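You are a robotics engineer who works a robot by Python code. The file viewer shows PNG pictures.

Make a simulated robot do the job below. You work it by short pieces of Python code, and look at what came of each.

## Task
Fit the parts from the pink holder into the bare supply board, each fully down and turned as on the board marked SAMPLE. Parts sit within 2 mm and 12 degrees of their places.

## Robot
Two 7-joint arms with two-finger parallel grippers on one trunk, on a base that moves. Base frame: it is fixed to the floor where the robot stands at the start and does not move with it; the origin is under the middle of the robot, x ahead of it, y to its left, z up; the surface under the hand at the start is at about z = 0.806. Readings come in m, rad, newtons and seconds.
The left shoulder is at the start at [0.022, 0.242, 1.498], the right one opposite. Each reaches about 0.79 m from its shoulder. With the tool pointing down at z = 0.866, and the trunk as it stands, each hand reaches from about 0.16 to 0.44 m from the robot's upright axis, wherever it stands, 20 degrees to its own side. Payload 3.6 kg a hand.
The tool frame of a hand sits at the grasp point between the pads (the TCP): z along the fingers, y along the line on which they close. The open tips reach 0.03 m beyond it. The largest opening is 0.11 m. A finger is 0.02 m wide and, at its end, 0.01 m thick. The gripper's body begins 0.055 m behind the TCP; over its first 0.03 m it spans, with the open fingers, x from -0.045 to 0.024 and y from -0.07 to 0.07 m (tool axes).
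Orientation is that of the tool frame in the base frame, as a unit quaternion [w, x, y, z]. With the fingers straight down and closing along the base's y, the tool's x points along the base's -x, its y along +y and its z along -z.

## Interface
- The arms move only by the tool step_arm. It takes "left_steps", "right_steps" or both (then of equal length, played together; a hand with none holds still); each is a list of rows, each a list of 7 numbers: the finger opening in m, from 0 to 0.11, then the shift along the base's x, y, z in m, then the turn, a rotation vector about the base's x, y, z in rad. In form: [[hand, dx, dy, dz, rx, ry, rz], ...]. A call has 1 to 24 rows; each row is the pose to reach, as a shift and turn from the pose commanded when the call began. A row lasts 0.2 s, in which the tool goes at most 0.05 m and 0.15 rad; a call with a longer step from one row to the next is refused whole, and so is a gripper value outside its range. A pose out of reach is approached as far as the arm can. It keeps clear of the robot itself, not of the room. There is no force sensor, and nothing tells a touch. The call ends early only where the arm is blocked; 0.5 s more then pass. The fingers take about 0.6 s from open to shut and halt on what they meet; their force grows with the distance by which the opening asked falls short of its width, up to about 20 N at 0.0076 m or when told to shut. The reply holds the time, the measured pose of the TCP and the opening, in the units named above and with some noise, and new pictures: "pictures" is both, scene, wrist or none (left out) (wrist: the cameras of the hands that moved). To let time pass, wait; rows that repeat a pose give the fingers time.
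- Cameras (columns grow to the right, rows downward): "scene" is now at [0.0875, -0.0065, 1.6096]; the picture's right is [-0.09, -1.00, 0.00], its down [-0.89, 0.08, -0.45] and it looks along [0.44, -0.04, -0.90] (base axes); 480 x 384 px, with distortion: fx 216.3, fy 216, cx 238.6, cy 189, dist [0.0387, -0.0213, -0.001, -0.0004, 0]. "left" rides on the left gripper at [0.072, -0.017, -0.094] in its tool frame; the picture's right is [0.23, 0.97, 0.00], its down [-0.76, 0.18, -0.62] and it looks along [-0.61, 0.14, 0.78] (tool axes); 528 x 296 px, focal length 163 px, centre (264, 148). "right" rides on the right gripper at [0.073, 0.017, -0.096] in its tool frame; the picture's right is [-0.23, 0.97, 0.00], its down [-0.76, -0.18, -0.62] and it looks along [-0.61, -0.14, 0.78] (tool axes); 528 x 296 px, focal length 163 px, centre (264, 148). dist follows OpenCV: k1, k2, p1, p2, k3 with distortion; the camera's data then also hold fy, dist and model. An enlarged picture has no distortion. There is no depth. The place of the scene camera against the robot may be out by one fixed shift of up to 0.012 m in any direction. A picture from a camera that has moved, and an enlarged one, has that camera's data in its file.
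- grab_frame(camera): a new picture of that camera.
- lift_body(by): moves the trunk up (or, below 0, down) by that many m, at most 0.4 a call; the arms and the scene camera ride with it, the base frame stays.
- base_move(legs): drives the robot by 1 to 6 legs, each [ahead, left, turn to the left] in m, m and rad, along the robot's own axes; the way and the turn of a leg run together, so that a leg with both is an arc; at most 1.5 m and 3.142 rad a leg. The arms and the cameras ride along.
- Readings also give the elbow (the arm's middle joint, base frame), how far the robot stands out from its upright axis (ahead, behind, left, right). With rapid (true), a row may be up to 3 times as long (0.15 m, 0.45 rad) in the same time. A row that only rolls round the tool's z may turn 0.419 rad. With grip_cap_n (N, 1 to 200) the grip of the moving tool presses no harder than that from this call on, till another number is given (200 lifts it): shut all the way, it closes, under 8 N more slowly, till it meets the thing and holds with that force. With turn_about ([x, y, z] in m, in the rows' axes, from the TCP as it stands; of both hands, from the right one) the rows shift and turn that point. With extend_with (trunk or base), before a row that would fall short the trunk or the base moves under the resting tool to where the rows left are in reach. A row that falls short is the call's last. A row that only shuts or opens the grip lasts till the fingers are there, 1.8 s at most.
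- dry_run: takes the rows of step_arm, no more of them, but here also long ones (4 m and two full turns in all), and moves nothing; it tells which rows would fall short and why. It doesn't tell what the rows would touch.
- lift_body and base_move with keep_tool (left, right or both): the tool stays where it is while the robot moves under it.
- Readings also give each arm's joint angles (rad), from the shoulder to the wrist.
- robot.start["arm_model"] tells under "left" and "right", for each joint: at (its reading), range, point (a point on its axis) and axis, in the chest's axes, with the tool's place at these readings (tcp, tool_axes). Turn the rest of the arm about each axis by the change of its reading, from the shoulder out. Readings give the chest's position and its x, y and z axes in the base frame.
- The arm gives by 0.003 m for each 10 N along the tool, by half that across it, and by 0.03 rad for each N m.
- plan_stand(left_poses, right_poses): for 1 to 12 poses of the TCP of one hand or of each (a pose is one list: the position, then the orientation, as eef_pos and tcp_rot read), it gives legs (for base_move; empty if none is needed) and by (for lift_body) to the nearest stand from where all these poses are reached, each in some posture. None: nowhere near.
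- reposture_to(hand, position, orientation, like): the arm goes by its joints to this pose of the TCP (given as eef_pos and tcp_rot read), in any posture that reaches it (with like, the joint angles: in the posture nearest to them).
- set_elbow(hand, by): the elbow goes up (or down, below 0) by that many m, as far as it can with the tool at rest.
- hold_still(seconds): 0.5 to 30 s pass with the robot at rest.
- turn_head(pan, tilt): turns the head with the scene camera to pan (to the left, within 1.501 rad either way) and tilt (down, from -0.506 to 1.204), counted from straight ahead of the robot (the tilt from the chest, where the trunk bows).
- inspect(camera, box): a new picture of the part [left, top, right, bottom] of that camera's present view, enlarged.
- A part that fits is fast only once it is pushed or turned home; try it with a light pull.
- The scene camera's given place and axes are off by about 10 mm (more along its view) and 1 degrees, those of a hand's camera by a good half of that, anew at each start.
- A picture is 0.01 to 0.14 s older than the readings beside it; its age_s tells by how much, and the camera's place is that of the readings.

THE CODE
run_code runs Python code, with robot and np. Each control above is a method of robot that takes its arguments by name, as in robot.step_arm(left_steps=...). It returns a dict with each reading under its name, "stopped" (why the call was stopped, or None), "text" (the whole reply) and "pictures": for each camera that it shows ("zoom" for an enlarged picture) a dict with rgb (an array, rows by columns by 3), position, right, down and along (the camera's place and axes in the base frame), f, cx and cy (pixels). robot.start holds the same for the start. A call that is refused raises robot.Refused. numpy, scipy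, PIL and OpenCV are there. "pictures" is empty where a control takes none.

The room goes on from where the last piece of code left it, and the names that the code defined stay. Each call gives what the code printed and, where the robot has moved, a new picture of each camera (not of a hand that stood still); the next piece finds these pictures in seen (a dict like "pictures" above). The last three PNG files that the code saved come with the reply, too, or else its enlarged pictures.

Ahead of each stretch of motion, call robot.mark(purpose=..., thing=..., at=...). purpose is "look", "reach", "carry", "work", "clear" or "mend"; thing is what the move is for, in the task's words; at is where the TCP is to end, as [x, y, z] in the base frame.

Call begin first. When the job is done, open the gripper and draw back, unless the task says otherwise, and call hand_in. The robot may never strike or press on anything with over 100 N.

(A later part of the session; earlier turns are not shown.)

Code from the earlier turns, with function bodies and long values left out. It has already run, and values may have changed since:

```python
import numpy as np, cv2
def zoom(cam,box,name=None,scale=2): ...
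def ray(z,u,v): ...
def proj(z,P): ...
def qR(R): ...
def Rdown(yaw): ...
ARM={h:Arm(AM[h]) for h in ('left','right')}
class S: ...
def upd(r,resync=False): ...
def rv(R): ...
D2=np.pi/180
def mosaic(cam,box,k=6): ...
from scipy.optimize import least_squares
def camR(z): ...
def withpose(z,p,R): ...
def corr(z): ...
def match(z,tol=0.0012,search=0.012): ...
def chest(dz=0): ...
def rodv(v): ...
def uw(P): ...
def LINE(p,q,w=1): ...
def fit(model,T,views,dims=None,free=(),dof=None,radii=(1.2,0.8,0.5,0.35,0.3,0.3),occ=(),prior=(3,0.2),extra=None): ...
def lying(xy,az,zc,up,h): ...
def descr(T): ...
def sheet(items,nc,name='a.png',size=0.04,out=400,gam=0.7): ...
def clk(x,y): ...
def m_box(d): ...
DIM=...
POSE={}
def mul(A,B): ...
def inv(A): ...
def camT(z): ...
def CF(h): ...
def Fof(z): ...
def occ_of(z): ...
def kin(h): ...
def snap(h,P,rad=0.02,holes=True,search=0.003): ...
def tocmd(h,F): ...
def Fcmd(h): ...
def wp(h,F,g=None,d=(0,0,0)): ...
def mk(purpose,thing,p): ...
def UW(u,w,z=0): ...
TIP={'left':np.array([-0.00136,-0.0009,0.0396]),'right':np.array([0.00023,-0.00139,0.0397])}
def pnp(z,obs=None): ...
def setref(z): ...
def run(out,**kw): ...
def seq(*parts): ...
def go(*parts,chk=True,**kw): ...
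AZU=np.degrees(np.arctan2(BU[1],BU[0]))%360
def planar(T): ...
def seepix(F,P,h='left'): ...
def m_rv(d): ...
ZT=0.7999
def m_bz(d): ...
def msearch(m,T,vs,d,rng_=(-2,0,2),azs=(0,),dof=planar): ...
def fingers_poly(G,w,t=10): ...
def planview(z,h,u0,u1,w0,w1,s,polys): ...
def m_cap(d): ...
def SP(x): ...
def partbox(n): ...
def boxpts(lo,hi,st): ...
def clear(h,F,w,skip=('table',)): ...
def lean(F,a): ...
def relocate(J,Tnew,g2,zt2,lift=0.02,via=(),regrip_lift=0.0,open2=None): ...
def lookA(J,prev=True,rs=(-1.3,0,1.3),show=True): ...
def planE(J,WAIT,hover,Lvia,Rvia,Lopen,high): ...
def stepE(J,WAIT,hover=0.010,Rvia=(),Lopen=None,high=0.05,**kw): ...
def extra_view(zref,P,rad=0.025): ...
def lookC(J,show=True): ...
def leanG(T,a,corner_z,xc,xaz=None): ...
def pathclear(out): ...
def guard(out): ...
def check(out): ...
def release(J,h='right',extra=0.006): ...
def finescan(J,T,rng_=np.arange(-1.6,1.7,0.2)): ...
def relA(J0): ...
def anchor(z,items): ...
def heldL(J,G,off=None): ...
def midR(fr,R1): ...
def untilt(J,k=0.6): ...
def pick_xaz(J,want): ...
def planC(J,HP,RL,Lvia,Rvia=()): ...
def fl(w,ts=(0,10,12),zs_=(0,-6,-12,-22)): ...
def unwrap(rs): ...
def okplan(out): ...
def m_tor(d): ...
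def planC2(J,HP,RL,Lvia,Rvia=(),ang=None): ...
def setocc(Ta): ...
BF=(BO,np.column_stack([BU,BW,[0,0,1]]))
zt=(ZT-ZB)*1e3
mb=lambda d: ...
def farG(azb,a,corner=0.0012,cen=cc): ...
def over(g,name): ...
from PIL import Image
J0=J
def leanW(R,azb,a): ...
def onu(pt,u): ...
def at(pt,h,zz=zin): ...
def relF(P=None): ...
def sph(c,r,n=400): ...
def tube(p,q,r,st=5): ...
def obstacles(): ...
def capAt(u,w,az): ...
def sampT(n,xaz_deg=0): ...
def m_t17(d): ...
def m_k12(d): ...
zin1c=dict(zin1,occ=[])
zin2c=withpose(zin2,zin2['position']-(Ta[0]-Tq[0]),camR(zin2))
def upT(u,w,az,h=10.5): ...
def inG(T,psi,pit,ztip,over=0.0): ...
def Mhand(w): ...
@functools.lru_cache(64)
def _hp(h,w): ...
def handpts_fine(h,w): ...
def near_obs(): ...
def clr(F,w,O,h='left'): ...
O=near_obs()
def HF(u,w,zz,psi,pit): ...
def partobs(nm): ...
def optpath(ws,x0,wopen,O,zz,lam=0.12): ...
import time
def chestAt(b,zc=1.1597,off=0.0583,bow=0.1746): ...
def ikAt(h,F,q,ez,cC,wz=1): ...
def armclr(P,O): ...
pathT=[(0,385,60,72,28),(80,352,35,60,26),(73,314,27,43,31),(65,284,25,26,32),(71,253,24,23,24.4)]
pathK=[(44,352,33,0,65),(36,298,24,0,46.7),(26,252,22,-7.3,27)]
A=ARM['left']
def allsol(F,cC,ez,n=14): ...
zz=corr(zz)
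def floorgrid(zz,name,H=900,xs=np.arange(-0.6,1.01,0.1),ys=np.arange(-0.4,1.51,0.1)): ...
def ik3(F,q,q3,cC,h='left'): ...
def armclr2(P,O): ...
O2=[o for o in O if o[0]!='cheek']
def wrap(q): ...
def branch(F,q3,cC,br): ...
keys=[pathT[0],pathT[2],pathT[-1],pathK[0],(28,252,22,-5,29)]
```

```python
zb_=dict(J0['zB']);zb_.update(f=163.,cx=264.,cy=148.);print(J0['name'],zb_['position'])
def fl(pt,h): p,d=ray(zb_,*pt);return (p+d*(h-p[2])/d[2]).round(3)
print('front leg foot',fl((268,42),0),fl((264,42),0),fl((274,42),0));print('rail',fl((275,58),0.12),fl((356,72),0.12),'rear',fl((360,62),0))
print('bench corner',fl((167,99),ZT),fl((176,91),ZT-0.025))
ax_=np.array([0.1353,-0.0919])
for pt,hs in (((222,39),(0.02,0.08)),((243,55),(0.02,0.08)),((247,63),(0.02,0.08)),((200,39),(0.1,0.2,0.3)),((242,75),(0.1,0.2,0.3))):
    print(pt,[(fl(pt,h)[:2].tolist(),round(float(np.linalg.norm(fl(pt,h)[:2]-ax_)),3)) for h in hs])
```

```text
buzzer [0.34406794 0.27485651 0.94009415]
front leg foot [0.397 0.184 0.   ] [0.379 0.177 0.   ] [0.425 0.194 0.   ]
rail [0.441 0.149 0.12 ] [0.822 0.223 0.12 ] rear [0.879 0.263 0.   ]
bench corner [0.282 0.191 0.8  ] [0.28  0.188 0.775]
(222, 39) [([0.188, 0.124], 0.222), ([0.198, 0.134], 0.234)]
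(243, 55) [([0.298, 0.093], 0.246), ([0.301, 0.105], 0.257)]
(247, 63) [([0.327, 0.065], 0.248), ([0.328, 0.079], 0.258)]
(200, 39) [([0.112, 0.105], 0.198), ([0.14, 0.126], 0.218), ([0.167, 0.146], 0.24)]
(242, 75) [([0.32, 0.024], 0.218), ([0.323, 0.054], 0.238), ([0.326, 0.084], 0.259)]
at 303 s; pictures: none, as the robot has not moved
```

```python
def chestZ(b,zc):
    t=(1.279-zc)/0.1193;return chestAt(b,zc,0.024+0.0343*t,0.078+0.0966*t)
keys=[pathT[2],pathT[-1],pathK[0],(28,252,22,-5,29)]
res=[];t0=time.time()
for y in (-0.09,0.02):
  for hd in (-35,-50,-65,-80,-95):
    for zc in (1.16,1.21,1.25):
      cC=chestZ((0.135,y,hd*D2),zc)
      for br,q3s in (('A',(-2.4,-0.4,0.2)),('B',(-1.9,-1.4,-0.9,-0.4))):
        for q3 in q3s:
            row=[];sc=9
            for x in keys[::-1]:
                q,P=branch(HF(*x),q3,cC,br)
                if q is None: sc=-9;break
                mg=np.minimum(q-A.lim[:,0],A.lim[:,1]-q);c_=armclr2(P,O2);row.append('%d:%.2f/%d'%(mg.argmin()+1,mg.min(),c_[0]));sc=min(sc,mg.min(),(c_[0]-8)/50)
                if len(row)==1: qk=q
                if sc<-0.1: break
            if sc>-0.1: res.append((round(sc,2),y,hd,zc,br,q3,row,qk.round(1).tolist()))
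print(time.time()-t0)
for r in sorted(res,key=lambda r:-r[0])[:24]: print(r)
```

```text
14.993242263793945
(0.1, -0.09, -50, 1.25, 'A', -2.4, ['3:0.17/32', '5:0.10/49', '3:0.17/25', '3:0.17/45'], [1.3, 0.7, -2.4, 0.7, -2.7, -2.1, 1.1])
(0.1, 0.02, -65, 1.25, 'A', -2.4, ['3:0.17/38', '5:0.10/44', '3:0.17/32', '3:0.17/39'], [1.2, 0.9, -2.4, 0.7, -2.6, -2.0, 1.0])
(0.08, -0.09, -65, 1.25, 'A', -2.4, ['5:0.08/43', '3:0.17/46', '3:0.17/33', '3:0.17/41'], [1.2, 1.1, -2.4, 1.0, -2.8, -1.8, 0.9])
(0.08, 0.02, -65, 1.21, 'A', -2.4, ['5:0.08/43', '3:0.17/42', '3:0.17/35', '3:0.17/37'], [1.5, 1.1, -2.4, 1.0, -2.8, -1.9, 1.1])
(0.07, 0.02, -50, 1.16, 'A', -2.4, ['5:0.12/38', '5:0.07/44', '3:0.17/31', '5:0.10/38'], [1.7, 0.8, -2.4, 1.0, -2.7, -2.0, 1.3])
(0.06, -0.09, -65, 1.25, 'B', -0.4, ['7:0.09/21', '7:0.29/49', '7:0.06/15', '7:0.25/47'], [0.2, 1.1, -0.4, 1.0, -2.1, 2.4, 2.9])
(0.05, 0.02, -65, 1.16, 'B', -0.9, ['7:0.05/29', '7:0.47/43', '7:0.38/26', '7:0.49/38'], [0.6, 1.3, -0.9, 1.3, -1.6, 2.1, -3.0])
(0.03, -0.09, -50, 1.25, 'B', -1.4, ['7:0.16/22', '7:0.25/52', '7:0.03/14', '7:0.32/43'], [0.9, 0.8, -1.4, 0.7, -1.8, 2.3, 2.8])
(0.03, 0.02, -65, 1.16, 'B', -1.4, ['7:0.03/37', '7:0.48/42', '7:0.32/30', '7:0.49/38'], [1.0, 1.3, -1.4, 1.3, -1.4, 2.0, -3.0])
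(0.02, -0.09, -50, 1.21, 'A', -2.4, ['5:0.02/39', '3:0.17/47', '3:0.17/29', '3:0.17/43'], [1.5, 0.9, -2.4, 1.0, -2.8, -2.0, 1.1])
(0.01, -0.09, -35, 1.16, 'A', -2.4, ['5:0.13/29', '5:0.01/51', '3:0.17/21', '5:0.15/46'], [1.6, 0.6, -2.4, 0.9, -2.7, -2.1, 1.3])
(0.01, 0.02, -65, 1.25, 'B', -1.9, ['7:0.01/36', '7:0.39/44', '7:0.01/30', '7:0.22/40'], [1.1, 1.0, -1.9, 0.7, -1.1, 2.0, 3.0])
(-0.0, 0.02, -50, 1.21, 'B', -1.9, ['7:-0.00/24', '7:0.38/47', '7:0.19/21', '7:0.49/42'], [1.3, 0.7, -1.9, 0.6, -1.3, 2.2, 3.0])
(0.0, 0.02, -50, 1.21, 'B', -1.4, ['7:0.00/17', '7:0.35/48', '7:0.30/12', '7:0.62/44'], [1.1, 0.7, -1.4, 0.6, -1.8, 2.4, 3.0])
(0.0, 0.02, -65, 1.16, 'B', -0.4, ['7:0.00/10', '7:0.44/44', '7:0.47/19', '7:0.52/38'], [0.4, 1.1, -0.4, 1.3, -1.9, 2.4, -3.0])
(-0.01, 0.02, -50, 1.21, 'A', -2.4, ['3:0.17/28', '5:-0.01/47', '3:0.17/26', '3:0.17/41'], [1.4, 0.6, -2.4, 0.6, -2.6, -2.1, 1.3])
(-0.01, 0.02, -65, 1.16, 'B', -1.9, ['7:-0.01/42', '7:0.48/42', '7:0.25/33', '7:0.48/38'], [1.4, 1.3, -1.9, 1.3, -1.2, 1.9, -3.0])
(-0.01, 0.02, -65, 1.25, 'B', -0.9, ['7:-0.01/23', '7:0.38/46', '7:0.21/18', '7:0.46/43'], [0.7, 0.9, -0.9, 0.7, -1.9, 2.3, 3.0])
(-0.02, -0.09, -65, 1.25, 'B', -0.9, ['7:0.02/32', '7:0.29/48', '7:-0.02/24', '7:0.13/45'], [0.4, 1.2, -0.9, 1.0, -1.6, 2.1, 3.0])
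(-0.02, 0.02, -50, 1.16, 'B', -1.4, ['7:-0.02/18', '7:0.42/45', '7:0.47/17', '7:0.76/41'], [1.2, 0.9, -1.4, 1.0, -1.7, 2.3, -3.0])
(-0.03, -0.09, -35, 1.16, 'B', -1.9, ['7:-0.03/20', '7:0.28/51', '7:0.23/12', '7:0.52/43'], [1.5, 0.7, -1.9, 0.9, -1.5, 2.3, 3.0])
(-0.03, -0.09, -50, 1.21, 'B', -1.9, ['7:-0.03/34', '7:0.32/48', '7:0.07/24', '7:0.31/45'], [1.3, 1.0, -1.9, 1.0, -1.3, 2.1, 3.0])
(-0.04, -0.09, -50, 1.21, 'B', -1.4, ['7:-0.04/25', '7:0.31/50', '7:0.17/17', '7:0.42/46'], [1.0, 1.0, -1.4, 1.0, -1.7, 2.2, 3.0])
(-0.04, 0.02, -50, 1.16, 'B', -1.9, ['7:-0.04/31', '7:0.45/44', '7:0.36/25', '7:0.64/39'], [1.4, 0.9, -1.9, 1.0, -1.3, 2.1, -3.0])
at 303 s; pictures: none, as the robot has not moved
```

```python
def follow(path,q,cC,n=4,pref=-1.2,roll=None):
    "continue the IK along the path, keeping off the joint ends and q3 near pref"
    c,C=cC;A=ARM['left'];out=[]
    for a,b in zip(path[:-1],path[1:]):
        for t in np.linspace(0,1,n+1)[1:]:
            x=np.array(a)*(1-t)+np.array(b)*t;F=HF(*x[:5])
            if len(x)>5: F=(F[0],F[1]@rodv([0,0,x[5]*D2]))
            p=F[0]-F[1]@TIP['left'];pl=C.T@(p-c);Rl=C.T@F[1];qp=q.copy()
            def f(q):
                pp,RR,_,_=A.fk(q);mg=np.minimum(q-A.lim[:,0],A.lim[:,1]-q)
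                return np.r_[(pp-pl)*100,rv(RR@Rl.T)*20,0.02*(q-qp),0.01*(q[2]-pref),0.15*np.minimum(mg-0.3,0)]
            s=least_squares(f,np.clip(q,A.lim[:,0]+.011,A.lim[:,1]-.011),bounds=(A.lim[:,0]+.01,A.lim[:,1]-.01),max_nfev=40);q=s.x
            P=[C@p_+c for p_ in A.fk(q)[2]];mg=np.minimum(q-A.lim[:,0],A.lim[:,1]-q)
            out.append((x,q.copy(),np.linalg.norm(s.fun[:6])/100,mg,armclr2(P,O2),P[3]))
    return out
def summ(o): 
    k=int(np.argmin([a[3].min() for a in o]));return 'err %.4f margin %.2f (j%d at %s) arm %s end %s el %s'%(max(a[2] for a in o),o[k][3].min(),o[k][3].argmin()+1,o[k][0].round(0).tolist(),min(a[4] for a in o),o[-1][1].round(1),o[-1][5].round(2))
outT=pathT[::-1][:-1]
for b in [(0.135,0.01,-68),(0.135,0.02,-55),(0.135,0.02,-45)]:
    cC=chestZ((b[0],b[1],b[2]*D2),1.16);qT,_=branch(HF(*pathT[-1]),-1.2,cC,'B');qK,_=branch(HF(28,252,22,-5,29),-1.2,cC,'B');print(b,qT.round(2),qK.round(2))
    o=follow(outT,qT,cC);print('  out',summ(o));q1=o[-1][1]
    for nm,tail in (('psi90',[(0,395,40,85,25),(-110,395,40,95,25),(-150,300,40,95,25),(-150,300,19,95,25)]),('psi120',[(0,400,40,90,25),(-110,395,40,110,25),(-150,290,40,120,25),(-150,290,19,120,25)]),('psi160',[(0,400,40,90,25),(-110,395,40,115,25),(-160,300,40,160,25),(-160,300,19,160,25)])):
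        print('  ',nm,summ(follow([outT[-1]]+tail,q1,cC)))
```

```text
(0.135, 0.01, -68) [ 0.59  1.5  -1.2   1.39 -0.7   1.54 -2.77] [ 0.76  1.4  -1.2   1.31 -1.33  1.99 -3.  ]
  out err 0.0000 margin 0.26 (j7 at [80.0, 352.0, 35.0, 60.0, 26.0]) arm (36, 'wa') end [ 0.8  1.7 -1.6  1.4  0.   1.2 -2.7] el [0.68 0.15 1.16]
   psi90 err 0.0000 margin 0.03 (j2 at [-150.0, 300.0, 19.0, 95.0, 25.0]) arm (47, 'wa') end [ 1.7  2.5 -2.5  1.8 -0.1  1.  -2.8] el [0.47 0.33 1.15]
   psi120 err 0.0331 margin 0.01 (j2 at [-130.0, 342.0, 40.0, 115.0, 25.0]) arm (50, 'wa') end [ 1.5  2.6 -2.6  2.   0.5  0.6 -3. ] el [0.47 0.33 1.18]
   psi160 err 0.1160 margin 0.01 (j2 at [-122.0, 371.0, 40.0, 126.0, 25.0]) arm (50, 'wa') end [ 1.5  2.6 -2.6  2.1  1.1  0.6 -3. ] el [0.47 0.33 1.2 ]
(0.135, 0.02, -55) [ 0.92  1.15 -1.2   1.25 -1.08  1.67 -2.52] [ 1.03  1.01 -1.2   1.11 -1.71  2.25 -2.98]
  out err 0.0000 margin 0.51 (j7 at [70.0, 261.0, 24.0, 24.0, 26.0]) arm (25, 'pa') end [ 0.7  1.4 -1.1  1.4 -0.5  1.1 -2.2] el [0.66 0.22 1.09]
   psi90 err 0.0000 margin 0.08 (j3 at [-150.0, 300.0, 19.0, 95.0, 25.0]) arm (49, 'wa') end [ 1.7  2.2 -2.5  1.9  0.   0.7 -2.7] el [0.49 0.39 1.14]
   psi120 err 0.0073 margin 0.01 (j2 at [-150.0, 290.0, 35.0, 120.0, 25.0]) arm (51, 'wa') end [ 1.9  2.6 -2.6  2.2  0.5  0.2 -2.9] el [0.39 0.4  1.1 ]
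   psi160 err 0.0588 margin 0.01 (j2 at [-135.0, 348.0, 40.0, 138.0, 25.0]) arm (51, 'wa') end [ 1.9  2.6 -2.6  2.5 -0.1 -0.8 -1.4] el [0.39 0.4  1.1 ]
(0.135, 0.02, -45) [ 1.06  0.85 -1.2   1.06 -1.31  1.82 -2.5 ] [ 1.16  0.68 -1.2   0.85 -2.02  2.49  3.13]
  out err 0.0000 margin 0.52 (j7 at [70.0, 261.0, 24.0, 24.0, 26.0]) arm (14, 'pa') end [ 0.9  1.1 -1.   1.2 -0.9  1.2 -2. ] el [0.63 0.23 1.04]
   psi90 err 0.0000 margin 0.10 (j3 at [-150.0, 300.0, 19.0, 95.0, 25.0]) arm (54, 'wa') end [ 1.7  1.9 -2.5  1.9  0.2  0.6 -2.8] el [0.51 0.41 1.14]
   psi120 err 0.0227 margin 0.01 (j3 at [-130.0, 342.0, 40.0, 115.0, 25.0]) arm (56, 'wa') end [ 2.   2.3 -2.6  2.2  0.7  0.  -3. ] el [0.4  0.44 1.09]
   psi160 err 0.0026 margin 0.01 (j3 at [-82.0, 396.0, 40.0, 109.0, 25.0]) arm (56, 'wa') end [ 0.6  1.4 -1.8  2.4  0.  -2.  -0.2] el [0.6  0.33 1.09]
at 303 s; pictures: none, as the robot has not moved
```

```python
BST=(0.135,0.015,-60*D2);cC=chestZ(BST,1.1597)
qT,_=branch(HF(*pathT[-1]),-1.2,cC,'B');o=follow(outT,qT,cC);print('T out',summ(o));q1=o[-1][1]
for psi in (70,80):
    o2=follow([outT[-1],(0,392,40,78,25),(-110,385,40,85,25),(-140,300,40,psi,25),(-135,245,40,psi,25),(-135,245,24,psi,25)],q1,cC);print(psi,summ(o2))
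o3=follow([outT[-1],(0,392,45,78,26),(-110,380,80,82,28),(-150,300,150,80,35)],q1,cC);print('S0',summ(o3));qS=o3[-1][1]
for roll in (-6,0,6):
    K=[(28,252,22,-5,29,roll),(33,284,23,-3,41,roll/2),(44,352,33,0,65,0)]
    q_,_=branch(HF(*pathK[0]),-1.2,cC,'B');print('K roll',roll,summ(follow(K[::-1],q_,cC)))
c,C=chest();A=ARM['left'];qn=np.array(S.r['left_joint angles'])
for t in np.linspace(0,1,11):
    pp,RR,P,_=A.fk(qn+(qS-qn)*t);F=(C@pp+c+C@RR@TIP['left'],C@RR);cl=clear('left',F,0.03,())
    print(round(t,1),F[0].round(2),(C@P[5]+c).round(2),(C@P[3]+c).round(2),[v[0] for v in cl.values()])
FS=F
```

```text
T out err 0.0000 margin 0.44 (j7 at [70.0, 261.0, 24.0, 24.0, 26.0]) arm (30, 'pa') end [ 0.7  1.5 -1.2  1.4 -0.3  1.1 -2.4] el [0.67 0.2  1.12]
70 err 0.0000 margin 0.13 (j3 at [-135.0, 245.0, 24.0, 70.0, 25.0]) arm (44, 'wa') end [ 1.7  2.3 -2.4  1.8 -0.5  1.1 -2.6] el [0.51 0.36 1.14]
80 err 0.0000 margin 0.09 (j3 at [-135.0, 245.0, 24.0, 80.0, 25.0]) arm (44, 'wa') end [ 1.6  2.3 -2.5  1.9 -0.3  0.9 -2.7] el [0.49 0.36 1.15]
S0 err 0.0000 margin 0.18 (j2 at [-150.0, 300.0, 150.0, 80.0, 35.0]) arm (44, 'wa') end [ 0.8  2.4 -1.8  2.1  0.   1.  -2.7] el [0.52 0.3  1.32]
K roll -6 err 0.0000 margin 0.15 (j7 at [28.0, 252.0, 22.0, -5.0, 29.0, -6.0]) arm (28, 'pa') end [ 0.9  1.2 -1.2  1.2 -1.6  2.1 -2.9] el [0.68 0.11 1.06]
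K roll 0 err 0.0000 margin 0.04 (j7 at [28.0, 252.0, 22.0, -5.0, 29.0, 0.0]) arm (27, 'pa') end [ 0.9  1.2 -1.2  1.2 -1.6  2.1 -3. ] el [0.68 0.11 1.06]
K roll 6 err 0.0069 margin 0.01 (j7 at [29.0, 260.0, 22.0, -4.0, 32.0, 5.0]) arm (27, 'pa') end [ 0.9  1.2 -1.1  1.3 -1.6  2.1 -3. ] el [0.68 0.12 1.06]
0.0 [0.56 0.15 0.86] [0.67 0.3  0.98] [0.38 0.36 0.99] [(54.9, 'table'), (71.7, 'table'), (166.5, 'table')]
0.1 [0.57 0.19 0.83] [0.65 0.32 0.99] [0.37 0.39 1.02] [(20.7, 'table'), (68.8, 'table'), (160.9, 'table')]
0.2 [0.59 0.24 0.8 ] [0.62 0.34 0.99] [0.35 0.42 1.05] [(4.3, 'table'), (83.3, 'table'), (147.3, 'table')]
0.3 [0.61 0.31 0.78] [0.6  0.37 0.99] [0.33 0.43 1.09] [(55.4, 'table'), (95.5, 'table'), (134.7, 'table')]
0.4 [0.62 0.38 0.79] [0.56 0.4  1.  ] [0.31 0.45 1.12] [(120.6, 'table'), (125.0, 'table'), (180.9, 'table')]
0.5 [0.62 0.43 0.81] [0.52 0.43 1.  ] [0.28 0.45 1.16] [(179.2, 'table'), (168.4, 'table'), (256.1, 'table')]
0.6 [0.61 0.47 0.84] [0.48 0.45 1.01] [0.25 0.45 1.19] [(202.6, 'wall'), (216.0, 'table'), (304.4, 'table')]
0.7 [0.58 0.47 0.87] [0.43 0.47 1.03] [0.22 0.45 1.23] [(233.1, 'wall'), (243.7, 'table'), (306.9, 'wall')]
0.8 [0.53 0.46 0.9 ] [0.37 0.49 1.04] [0.19 0.43 1.26] [(232.6, 'table'), (256.5, 'table'), (322.5, 'wall')]
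0.9 [0.47 0.42 0.92] [0.31 0.5  1.06] [0.16 0.41 1.29] [(221.7, 'table'), (258.5, 'table'), (359.6, 'table')]
1.0 [0.39 0.38 0.95] [0.25 0.49 1.07] [0.13 0.39 1.31] [(212.7, 'table'), (264.0, 'table'), (360.5, 'table')]
at 303 s; pictures: none, as the robot has not moved
```

```python
S0x=(-120,360,140,70,35)
o3=follow([outT[-1],(10,392,42,75,26),(-60,392,70,75,28),S0x],q1,cC);print('S0',summ(o3));qS=o3[-1][1]
pp,RR,P,_=A.fk(qS);pS,RS=C@pp+c,C@RR;print(pS+RS@TIP['left'])
F0=Fcmd('left');mk('reach','transformer inside the sample stand',pS)
go(dict(L=[wp('left',F0,0.030,(-0.03,0.05,0.12))]))
qn=np.array(S.r['left_joint angles']);c,C=chest()
for t in np.linspace(0,1,6):
    pp,RR,P,_=A.fk(qn+(qS-qn)*t);F=(C@pp+c+C@RR@TIP['left'],C@RR);print(round(t,1),F[0].round(2),(C@P[5]+c).round(2),[v[0] for v in clear('left',F,0.03,()).values()])
r=robot.reposture_to(hand='left',position=[float(a) for a in pS],orientation=[float(a) for a in qR(RS)],like=[float(a) for a in qS]);upd(r,True);S.ref={'left':None,'right':None}
print(r['stopped'],r['t'],np.round(r['left_joint angles'],2),qS.round(2),r['left_elbow'],r['left_eef_pos'],r['chest position'])
```

```text
S0 err 0.0000 margin 0.28 (j7 at [-8.0, 392.0, 49.0, 75.0, 26.0]) arm (42, 'wa') end [ 0.7  2.2 -1.6  1.7 -0.1  1.2 -2.7] el [0.58 0.27 1.28]
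[0.4455157  0.4159344  0.93730457]
left hand would fall short: row 1, 2, 3, 4 (row 1: joint 5 at its end (1 is at the shoulder); short by 0.027 m and 0.017 rad; another posture of the arm reaches the last pose; with extend_with the robot looks for a place from which the rows are in reach)
Traceback (most recent call last):
  File "code185", line 5, in <module>
    go(dict(L=[wp('left',F0,0.030,(-0.03,0.05,0.12))]))
    ~~^^^^^^^^^^^^^^^^^^^^^^^^^^^^^^^^^^^^^^^^^^^^^^^^^
RuntimeError: dry run
at 303 s; pictures: scene
```

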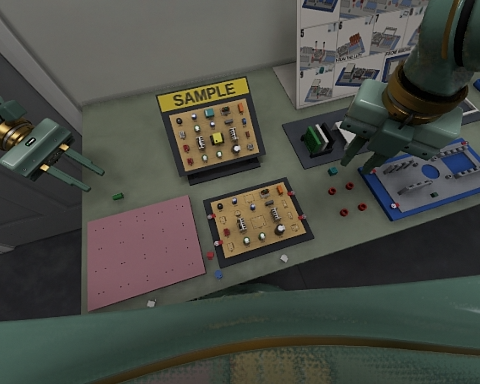

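```python
for azb,a in ((75,45),(90,45),(100,40)):
    Fu=(F0[0]+[-0.02,0.08,0.11],leanW(Rdown((azb+180)*D2),azb,a));o=seq(dict(L=[wp('left',Fu,0.030)]));k,d=okplan(o);print(azb,a,k)
    if k: break
assert k;run(o)
qn=np.array(S.r['left_joint angles']);c,C=chest();zmin=9
for t in np.linspace(0,1,8):
    pp,RR,P,_=A.fk(qn+(qS-qn)*t);F=(C@pp+c+C@RR@TIP['left'],C@RR);cl=[v[0] for v in clear('left',F,0.03,()).values()];zmin=min(zmin,min(cl)[0]/1000);print(round(t,1),F[0].round(2),(C@P[5]+c).round(2),cl)
assert zmin>0.04
r=robot.reposture_to(hand='left',position=[float(a) for a in pS],orientation=[float(a) for a in qR(RS)],like=[float(a) for a in qS]);upd(r,True);S.ref={'left':None,'right':None}
print(r['stopped'],r['t'],np.round(r['left_joint angles'],2),qS.round(2),r['left_elbow'],r['left_eef_pos'],r['chest position'])
```

```text
75 45 False
90 45 True
L t 305.1 err [-1.1 -0.4  1.6] [-11.   3.  -3.] grip 0.0307 q [-0.3  1.3  0.6  1.9  2.7 -1.8  2.5]
0.0 [0.54 0.23 0.97] [0.54 0.39 1.13] [(160.4, 'holder'), (228.3, 'table'), (274.5, 'wall')]
0.1 [0.61 0.24 0.93] [0.56 0.36 1.11] [(117.3, 'table'), (193.4, 'table'), (259.3, 'holder')]
0.3 [0.67 0.29 0.9 ] [0.57 0.36 1.08] [(110.2, 'table'), (181.1, 'table'), (185.4, 'holder')]
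0.4 [0.7  0.34 0.9 ] [0.56 0.38 1.06] [(126.6, 'table'), (160.8, 'wall'), (185.3, 'table')]
0.6 [0.71 0.38 0.93] [0.53 0.42 1.05] [(121.1, 'wall'), (168.4, 'wall'), (237.0, 'wall')]
0.7 [0.66 0.4  0.94] [0.49 0.46 1.05] [(164.3, 'wall'), (214.9, 'wall'), (216.6, 'wall')]
0.9 [0.58 0.41 0.94] [0.42 0.51 1.06] [(218.7, 'table'), (264.8, 'table'), (265.2, 'wall')]
1.0 [0.45 0.42 0.94] [0.33 0.55 1.06] [(233.5, 'table'), (294.2, 'table'), (376.4, 'table')]
None 310.5 [ 0.76  2.16 -1.6   1.74 -0.12  1.22 -2.67] [ 0.72  2.16 -1.58  1.74 -0.09  1.23 -2.7 ] [0.1802, 0.4231, 1.2777] [0.4287, 0.4344, 0.9537] [0.1934, -0.0978, 1.1575]
at 310 s; pictures: scene, left
```

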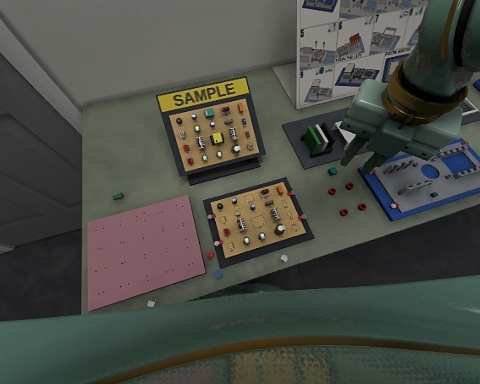

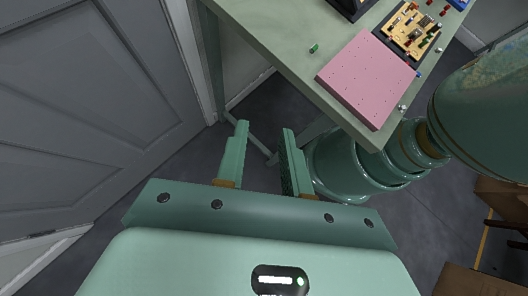

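```python
def basenow():
    b=S.r['robot x, y, heading'];return np.array([b[0],b[1],0]),rodv([0,0,b[2]])
def HFr(x):
    F=HF(*x[:5]);return (F[0],F[1]@rodv([0,0,x[5]*D2])) if len(x)>5 else F
def emu(path,b,n=3):
    X=mul(basenow(),inv((np.array([b[0],b[1],0]),rodv([0,0,b[2]]))));p0,R0=S.cmd['left'];rs=[]
    xs=[np.array(a)*(1-t)+np.array(b_)*t for a,b_ in zip(path[:-1],path[1:]) for t in np.linspace(0,1,n+1)[1:]]
    idx=np.unique(np.linspace(0,len(xs)-1,min(24,len(xs))).round().astype(int))
    for i in idx:
        F=mul(X,HFr(xs[i]));rs.append([0.03]+list(map(float,F[0]-F[1]@TIP['left']-p0))+list(map(float,rv(F[1]@R0.T))))
    return robot.dry_run(left_steps=unwrap(rs))['text']
inT=[S0x,(-60,392,70,75,28),(10,392,42,75,26)]+pathT[1:]
backT=inT[::-1][1:-2]+[(-110,385,40,85,25),(-140,300,40,72,25),(-135,245,24,72,25)]
for b in (BST,(0.135,0.015,-54*D2),(0.135,0.015,-66*D2)):
    print(np.degrees(b[2]),'T:',emu(inT+backT,b,2)[:250])
    for roll in (0,-6):
        inK=[S0x+(0,),(-40,395,90,50,45,0),(44,375,50,5,66,0),(44,352,33,0,65,0),(33,284,23,-3,41,roll/2),(28,252,22,-5,29,roll)]
        print('   K',roll,emu(inK,b,4)[:250])
z=snap('left',UW(-200,50,0),0.02,search=0.006);g=withpose(kin('left'),*camT(z))
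im=cv2.resize((255*np.clip(g['rgb']/255.*1.3,0,1)**0.55).astype(np.uint8),None,fx=2.6,fy=2.6,interpolation=cv2.INTER_CUBIC)
for cx,cy,col in ((0.1353,-0.0919,(255,255,0)),(BST[0],BST[1],(255,0,255))):
    for t in np.arange(0,360,4)*D2:
        u=proj(g,np.array([cx+0.26*np.cos(t),cy+0.26*np.sin(t),0.05]))*2.6;cv2.circle(im,(int(u[0]),int(u[1])),2,col,-1)
Image.fromarray(im).save('a.png')
```

```text
-59.99999999999999 T: every row is in reach
   K 0 every row is in reach
   K -6 every row is in reach
-54.0 T: every row is in reach
   K 0 every row is in reach
   K -6 every row is in reach
-66.0 T: every row is in reach
   K 0 every row is in reach
   K -6 every row is in reach
left holes 52 rms 0.06 kin err [1.14 0.36 0.53] [ 0.6 -1.4  0.2]
at 310 s; pictures: scene, a.png
```

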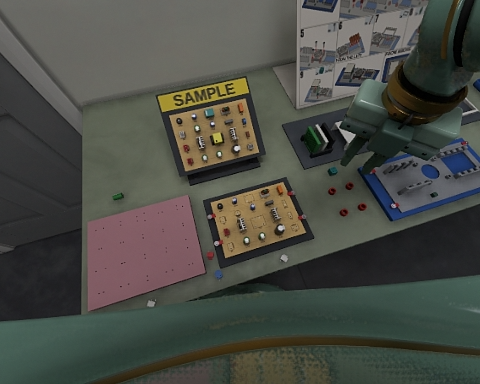

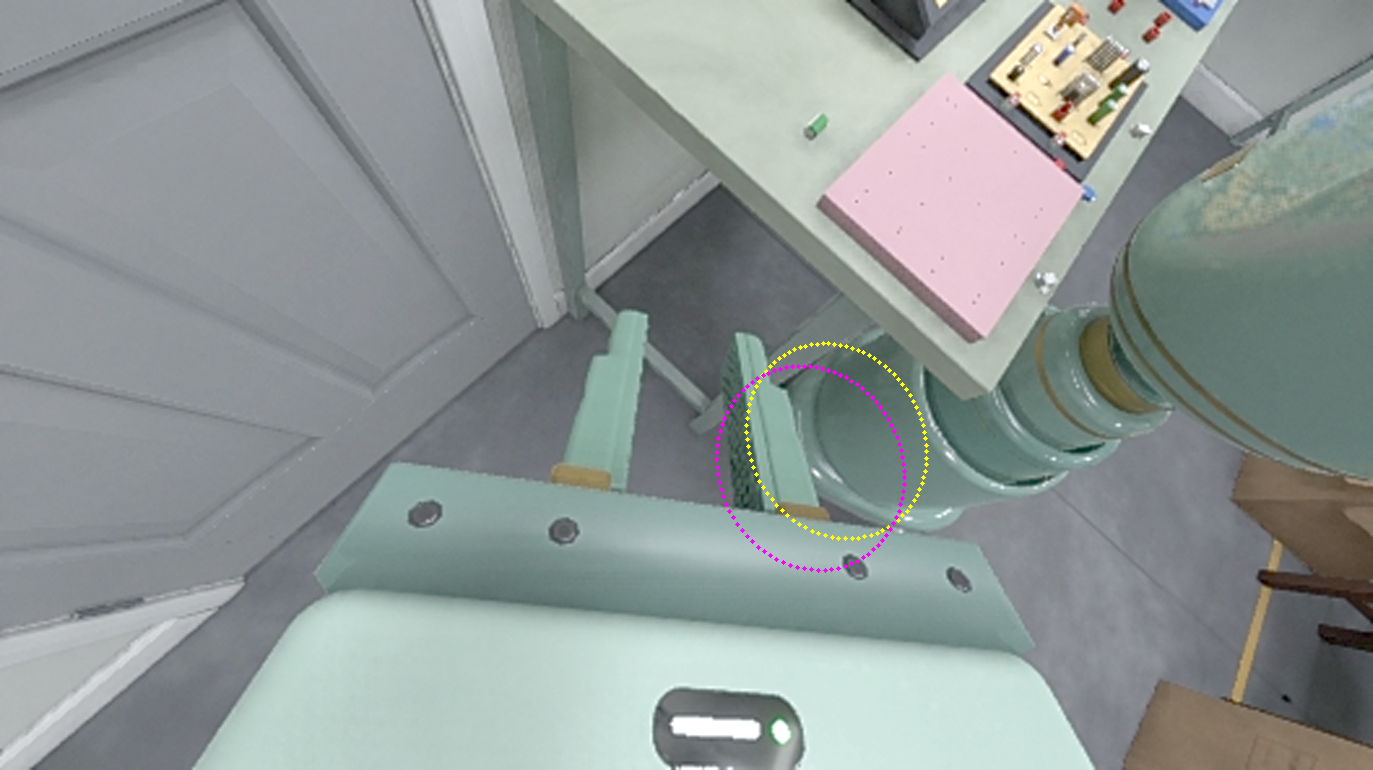

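```python
p,d=ray(g,1286/2.6,698/2.6);Xs=p+d*(0-p[2])/d[2];print(Xs)
vsp=[extra_view(z,Xs,0.08)]
gr=kin('right');print(proj(gr,Xs))
try: vsp.append(snap('right',Xs,0.1,False))
except Exception as e: print(e)
sheet([dict(z=v,cen=Xs,size=0.16,gam=0.5) for v in vsp],2,out=450)
```

```text
[-1.321476   -0.63879774  0.        ]
[449.54171283 153.35319198]
at 310 s; pictures: a.png
```

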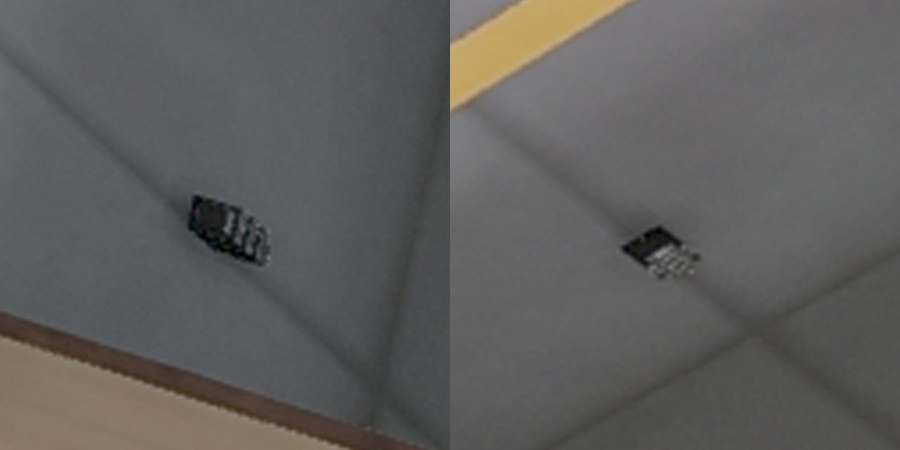

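```python
def legto(b):
    b0=S.r['robot x, y, heading'];th=b[2]-b0[2];d=(rodv([0,0,-b0[2]])@np.array([b[0]-b0[0],b[1]-b0[1],0]))[:2]
    Vm=np.eye(2) if abs(th)<1e-6 else np.array([[np.sin(th),-(1-np.cos(th))],[1-np.cos(th),np.sin(th)]])/th
    a=np.linalg.solve(Vm,d);return [float(a[0]),float(a[1]),float(th)]
BST=(0.133,0.015,-60*D2);leg=legto(BST);print(leg)
mk('reach','transformer inside the sample stand',tocmd('left',HF(*S0x))[0])
r=robot.base_move(legs=[leg]);upd(r,True);S.ref={'left':None,'right':None};print(r['text'])
z=snap('left',UW(-100,100,0),0.02,search=0.012);F=Fof(z);print(z['nh'],uw(F[0]),F[0])
```

```text
[-0.06220192913485432, 0.09198007989215268, -0.9481975511965977]
t: 313.4
left_eef_pos: [0.7286, 0.0817, 0.9538]
left_tcp_rot: [-0.362, -0.55, 0.696, -0.286]
left_grip_width: 0.0307
left_joint angles: [0.764, 2.159, -1.604, 1.745, -0.119, 1.222, -2.67]
left_elbow: [0.5739, 0.2799, 1.2771]
right_eef_pos: [0.1238, -0.3811, 0.98]
right_tcp_rot: [-0.003, -0.681, 0.733, -0.001]
right_grip_width: 0.0236
right_joint angles: [1.791, 0.986, -1.555, 2.445, 2.251, -1.937, -0.457]
right_elbow: [-0.152, -0.4714, 1.1639]
trunk travel left (down, up): [-0.271, 0.492]
robot x, y, heading: [0.1282, 0.0136, -1.045]
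stands out: [0.416, 0.326, 0.718, 0.548]
chest position: [0.1616, -0.0385, 1.1571]
chest axes: [[0.4929, -0.8524, -0.1745], [0.8656, 0.5007, -0.0002], [0.0875, -0.151, 0.9846]]
head pan, tilt: [-0.086, 1.11]
left holes 62 rms 0.06 kin err [ 2.2  -0.34  0.36] [ 0.4 -0.8 -0.2]
62 [-117.53688309  355.75279174] [0.72410069 0.05631982 0.93728183]
at 313 s; pictures: scene, right, left, 4115_zoom.png, 4116_zoom.png, 4117_zoom.png
```

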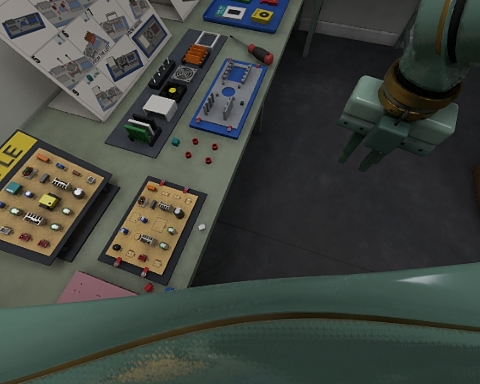

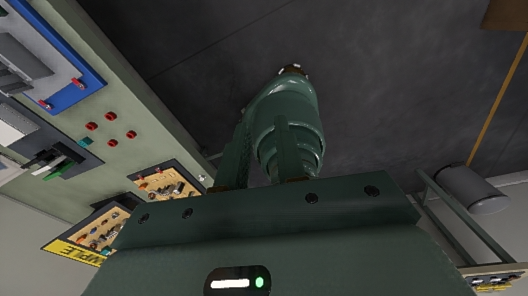

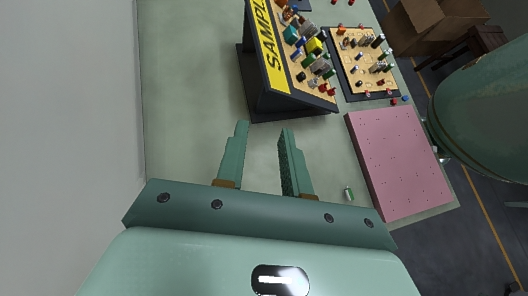

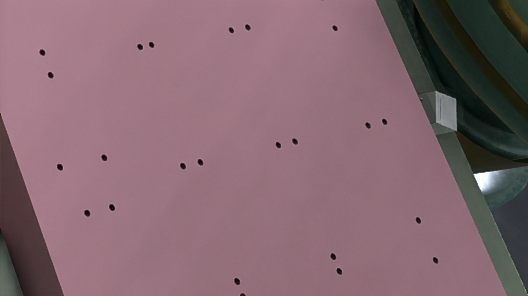

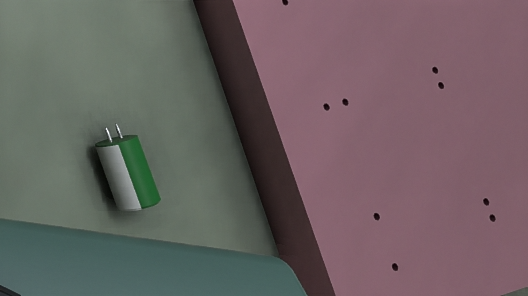

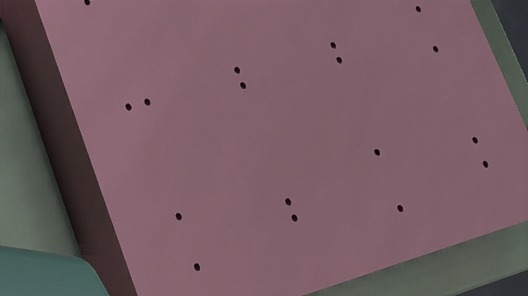

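```python
setref(z);zW=extra_view(z,UW(20,515,zt),0.06);zSt=extra_view(z,UW(30,335,40),0.13)
Mw=[LINE([-100,512,zt],[150,512,zt])]
Ms=[LINE([-53,339,zt+6],[-53,200,zt+6]),LINE([-53,339,zt+6],[126,339,zt+6]),LINE([-37,328.6,zt+6],[-37,328.6,100]),LINE([103.5,328.6,zt+6],[103.5,328.6,100]),LINE([-67,337,116.4],[141,337,116.4]),LINE([-67,341,110],[141,341,110])]
sheet([dict(z=dict(zW,occ=[]),M=Mw,T=BF,cen=UW(20,515,zt),size=0.1,gam=0.6),dict(z=dict(zSt,occ=[]),M=Ms,T=BF,cen=UW(30,335,50),size=0.2,gam=0.45)],2,out=700)
```

```text
at 313 s; pictures: a.png
```

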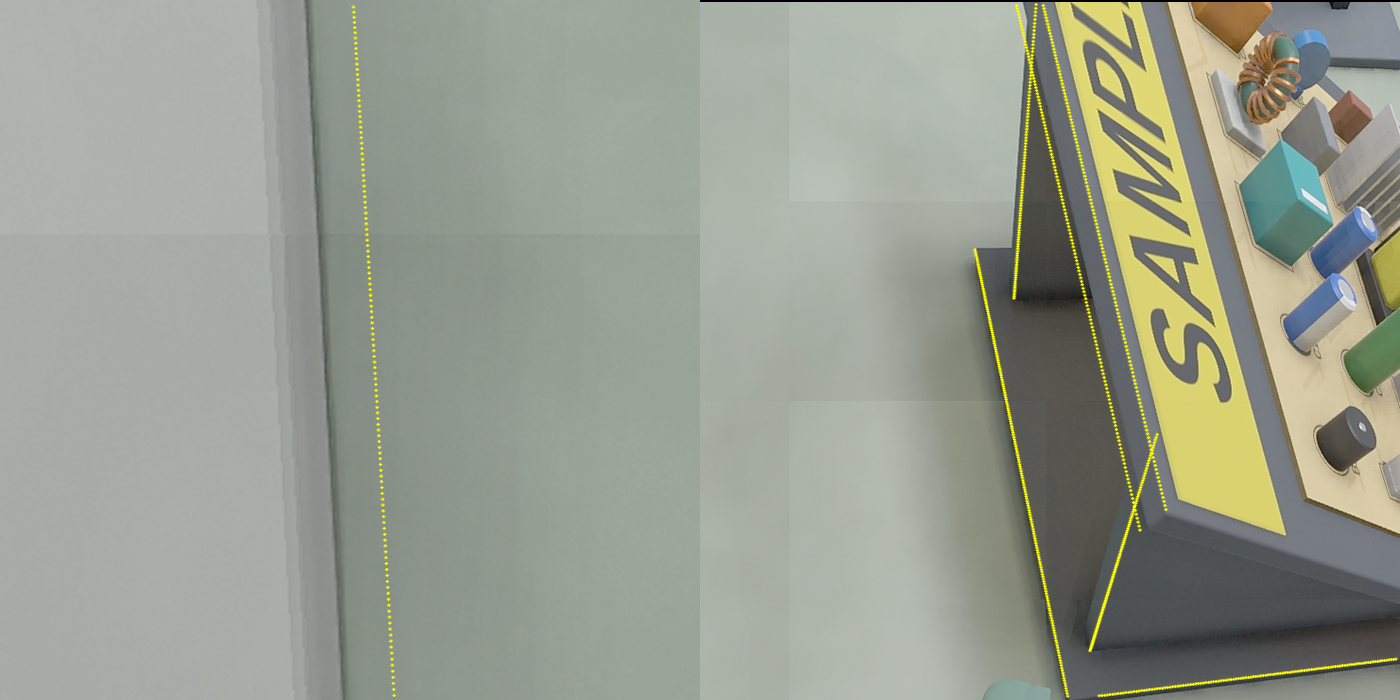

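```python
_obs3=obstacles
def obstacles():
    out=[(n,T,np.array([-600,516,zt]) if n=='wall' else lo,hi) for n,T,lo,hi in _obs3()]
    for nm in S.loose:
        if nm in('T17','K12'): out+=partobs(nm)
        elif nm=='grC': out.append((nm,POSE[nm],np.array([-6.3,-6.3,-4.5]),np.array([6.3,6.3,20])))
        else: out.append((nm,POSE[nm],np.array([-6,-3,-4.5]),np.array([6,3,11])))
    return out
S.loose=['T17','K12','grC'];O=near_obs()
for x in [(80,352,35,60,26),(80,352,35,58,22),(70,340,32,52,22),(75,330,30,50,22),(80,330,30,50,20),(73,314,27,43,24)]:
    F_=HF(*x);cp=mul(F_,CF('left'))[0];cu=uw(cp);hz=(cp[2]-ZT)*1e3
    print(x,clr(F_,0.03,O),'cam',cu.round(0),round(hz),'sees w>',round(341-(cu[1]-341)*118/(hz-124)),[seepix(F_,UW(u,w,-5))[0].tolist() for u,w in((-25,310),(-25,255),(-25,195),(26,252),(72,251))])
```

```text
(80, 352, 35, 60, 26) [(20.0, 'standbase'), (15.2, 'wall'), (70.5, 'panel')] cam [ 21. 409.] 170 sees w> 167 [[337.0, 221.0], [373.0, 199.0], [405.0, 180.0], [350.0, 158.0], [331.0, 127.0]]
(80, 352, 35, 58, 22) [(19.7, 'standbase'), (6.1, 'wall'), (72.8, 'wall')] cam [ 15. 416.] 164 sees w> 121 [[342.0, 220.0], [376.0, 197.0], [405.0, 176.0], [349.0, 157.0], [329.0, 127.0]]
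(70, 340, 32, 52, 22) [(16.7, 'standbase'), (0.6, 'wall'), (67.8, 'panel')] cam [ 12. 411.] 161 sees w> 121 [[334.0, 208.0], [365.0, 181.0], [391.0, 159.0], [337.0, 145.0], [314.0, 117.0]]
(75, 330, 30, 50, 22) [(14.7, 'standbase'), (5.2, 'wall'), (60.0, 'panel')] cam [ 19. 403.] 159 sees w> 136 [[334.0, 215.0], [365.0, 185.0], [390.0, 160.0], [335.0, 148.0], [311.0, 120.0]]
(80, 330, 30, 50, 20) [(14.6, 'standbase'), (3.4, 'wall'), (60.9, 'panel')] cam [ 21. 406.] 156 sees w> 105 [[339.0, 220.0], [369.0, 189.0], [393.0, 164.0], [338.0, 152.0], [313.0, 124.0]]
(73, 314, 27, 43, 24) [(8.2, 'cheek'), (5.2, 'wall'), (49.0, 'panel')] cam [ 30. 390.] 160 sees w> 179 [[329.0, 214.0], [357.0, 179.0], [380.0, 150.0], [325.0, 143.0], [299.0, 116.0]]
at 313 s; pictures: none, as the robot has not moved
```

```python
def armnow():
    c,C=chest();P=[C@p_+c for p_ in ARM['left'].fk(np.array(S.r['left_joint angles']))[2]];return armclr2(P,O2),P[3].round(3)
def pathH(xs,w=None,v=0.03,blend=0.012): return seq(dict(L=[wp('left',HFr(x),w) for x in xs],v=v,blend=blend))
def pc2(o,wd,skip=()):
    O=[x for x in obstacles() if x[0] not in skip and not x[0].startswith('S_') or x[0] in('S_BZ2','S_C10','S_K12','S_L13','S_C9')];tr=o['left'];best=[(99,'',0)]*3
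    for i in range(len(tr[0])):
        c_=clr((tr[0][i]+tr[1][i]@TIP['left'],tr[1][i]),wd,O);best=[min(b,(a[0],a[1],i)) for a,b in zip(c_,best)]
    return best
xv=(48,368,42,65,26);F_=HF(*xv);print(uw(mul(F_,CF('left'))[0]),[seepix(F_,UW(u,w,-5))[0].tolist() for u,w in((-25,310),(-25,255),(-25,195))])
o=pathH([(-70,392,80,75,29),(5,390,46,73,27),xv],0.030);b_=pc2(o,0.03);print(okplan(o),b_,len(o['left'][0]))
assert okplan(o)[0] and min(b_)[0]>8
mk('reach','transformer inside the sample stand',tocmd('left',HF(*pathT[-1]))[0]);run(o);print(armnow())
zv1=corr(mosaic('left',[270,60,450,215]));im=(255*np.clip(zv1['rgb']/255.*1.8,0,1)**0.5).astype(np.uint8);Image.fromarray(im).save('a.png')
```

```text
[-16.19329053 419.9729464 ] [[327.0, 193.0], [363.0, 179.0], [396.0, 167.0]]
(True, 'every row is in reach') [(28.0, 'standbase', 9), (14.5, 'wall', 9), (59.5, 'wall', 5)] 10
L t 315.8 err [ 0.6 -0.3 -1.1] [ 0. -0.  1.] grip 0.0307 q [ 0.9  1.6 -1.5  1.4 -0.1  1.1 -2.5]
((40, 'wa'), array([0.658, 0.211, 1.14 ]))
at 316 s; pictures: scene, left, a.png
```

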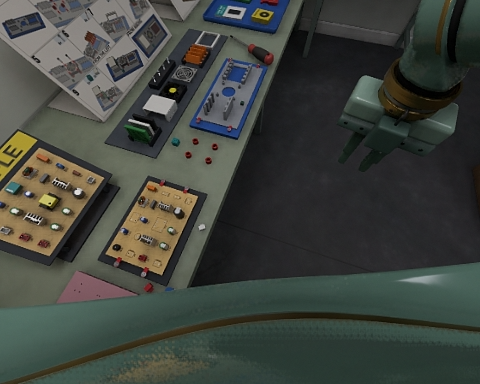

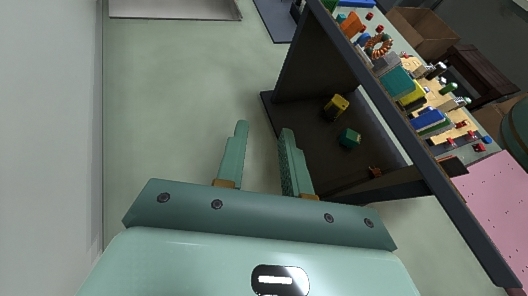

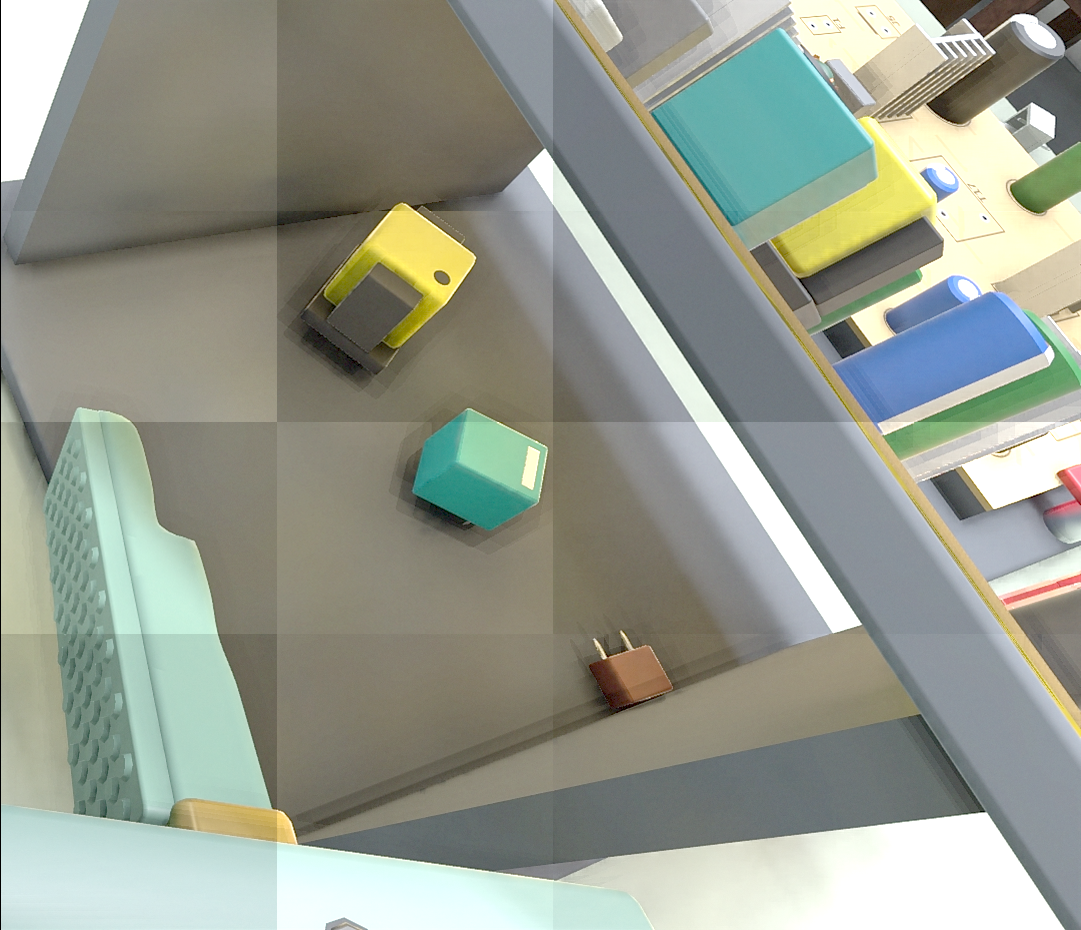

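```python
def m_stand(d):
    z0=zt
    return [LINE([-53,339,z0+6],[126,339,z0+6]),LINE([126,339,z0+6],[126,325,z0+6]),LINE([103.5,328.6,z0+6],[103.5,328.6,95]),LINE([103.5,328.6,z0+6],[103.5,184,z0+6]),LINE([110,328.6,z0+6],[110,328.6,95]),LINE([-37,328.6,z0+20],[-37,328.6,95]),LINE([-31,328.6,z0+20],[-31,328.6,95])]
zfull=corr(mosaic('left',[250,0,520,215]));zfull['occ']=[occ_of(zfull)]
c_=dict(zfull);c_['obs']=match(zfull,search=0.006);print(len(c_['obs']),list(c_['obs']))
o_=pnp(c_);print(o_['rms'],len(o_['good']),((o_['position']-zfull['position'])*1e3).round(2),(rv(camR(o_)@camR(zfull).T)*1e3).round(1))
zq=o_;zq['occ']=[occ_of(zq)]
sheet([dict(z=zq,M=m_stand(None),T=BF,cen=UW(30,300,20),size=0.2,gam=0.4)],1,out=900)
```

```text
17 ['J5_0', 'J7_0', 'F1_0', 'F1_1', 'T17_1', 'T17_3', 'h0', 'h1', 'h10', 'h14', 'h20', 'h21', 'h22', 'h24', 'h30', 'h31', 'h35']
0.04511040962060708 17 [ 0.98 -0.39 -0.61] [-1.  -0.9  0.3]
at 316 s; pictures: a.png
```

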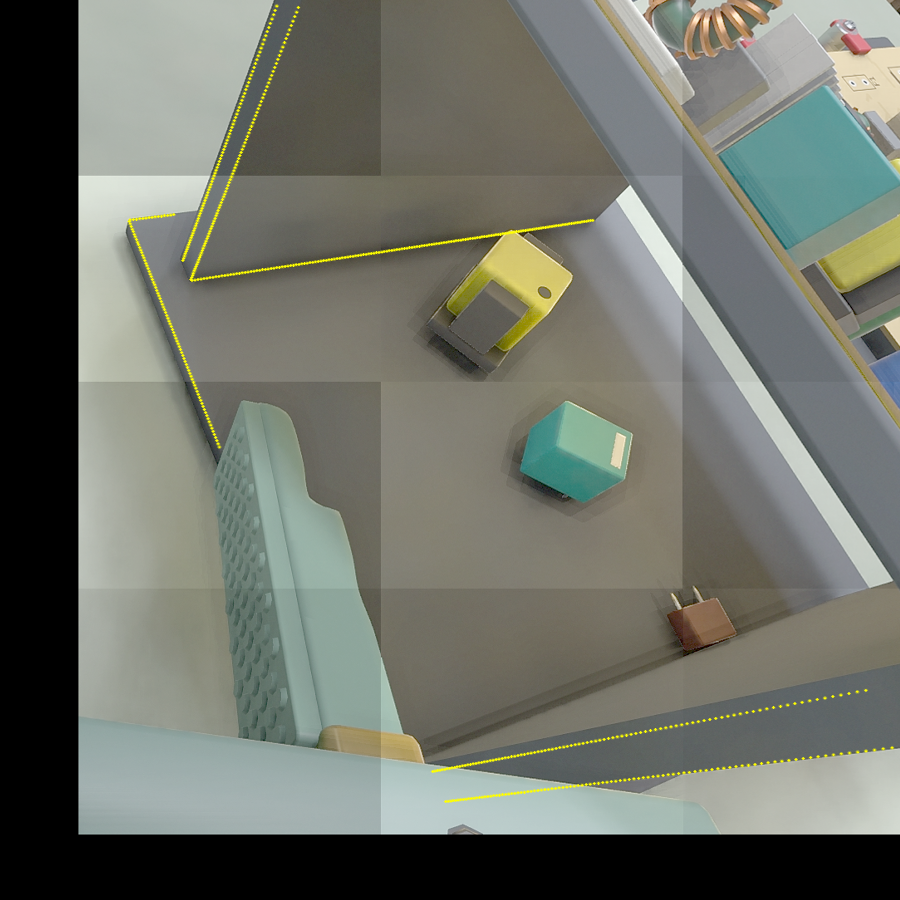

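```python
_obs4=obstacles
def obstacles():
    out=[]
    for n,T,lo,hi in _obs4():
        if n=='cheek':
            lo=lo.copy();hi=hi.copy()
            if lo[0]<0: hi[0]=-29
            else: lo[0]=103.5;hi[0]=111.5
        out.append((n,T,lo,hi))
    return out
setref(zq);zq1=zq
p,d=clk(703,625);X=p+d*(ZT+0.0116-p[2])/d[2];print(uw(X))
its=[]
for nm,m_,d_ in (('T17',m_t17,DIM['t17']),('K12',m_k12,DIM['k12'])):
    T=msearch(m_,POSE[nm],[zq],d_,(-2,0,2),(-4,0,4));T,_=fit(m_,T,[zq,zin1c,zin2c],d_,dof=planar(T),radii=(0.8,0.5,0.3,0.3));POSE[nm]=T
    print(nm,uw(T[0]).round(1),(T[0][2]-ZT)*1e3,(np.degrees(np.arctan2(T[1][1,0],T[1][0,0]))-AZU)%360,S.fit)
    its+=[dict(z=zq,M=m_(d_),T=T,cen=T[0]+[0,0,0.01],size=0.05,gam=0.4)]
dF=DIM['f1'];T0=lying(X[:2],AZU,ZT+0.006+dF['D']/2000,90,dF['H'])
T=msearch(m_box,T0,[zq],dF,(-2,0,2),(-15,0,15));T,_=fit(m_box,T,[zq],dF,dof=planar(T),radii=(0.8,0.5,0.3,0.3));print('F1',descr(T),uw(T[0]),S.fit);POSE['F1']=T
its+=[dict(z=zq,M=m_box(dF),T=T,size=0.03,gam=0.35),dict(z=zq,T=T,size=0.03,gam=0.35)]
sheet(its,2,out=500)
```

```text
[-23.55385922 236.26997879]
T17 [ 72.7 251.5] 10.499999999999954 303.23769548880233 {'rms': 0.48, 'inl': 0.77, 'n': [458, 295, 332], 'sd': [0.028, 0.027, 0.002]}
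K12 [ 26.2 252.3] 10.499999999999954 47.41853830488196 {'rms': 0.54, 'inl': 0.7, 'n': [208, 111, 224], 'sd': [0.031, 0.028, 0.004]}
F1 base [ 0.6136 -0.0561  0.8087] pins az -83.9 el -0.0 up 90.0 [-18.10466773 233.46279218] {'rms': 0.39, 'inl': 0.91, 'n': [149], 'sd': [0.064, 0.042, 0.009]}
at 316 s; pictures: a.png
```

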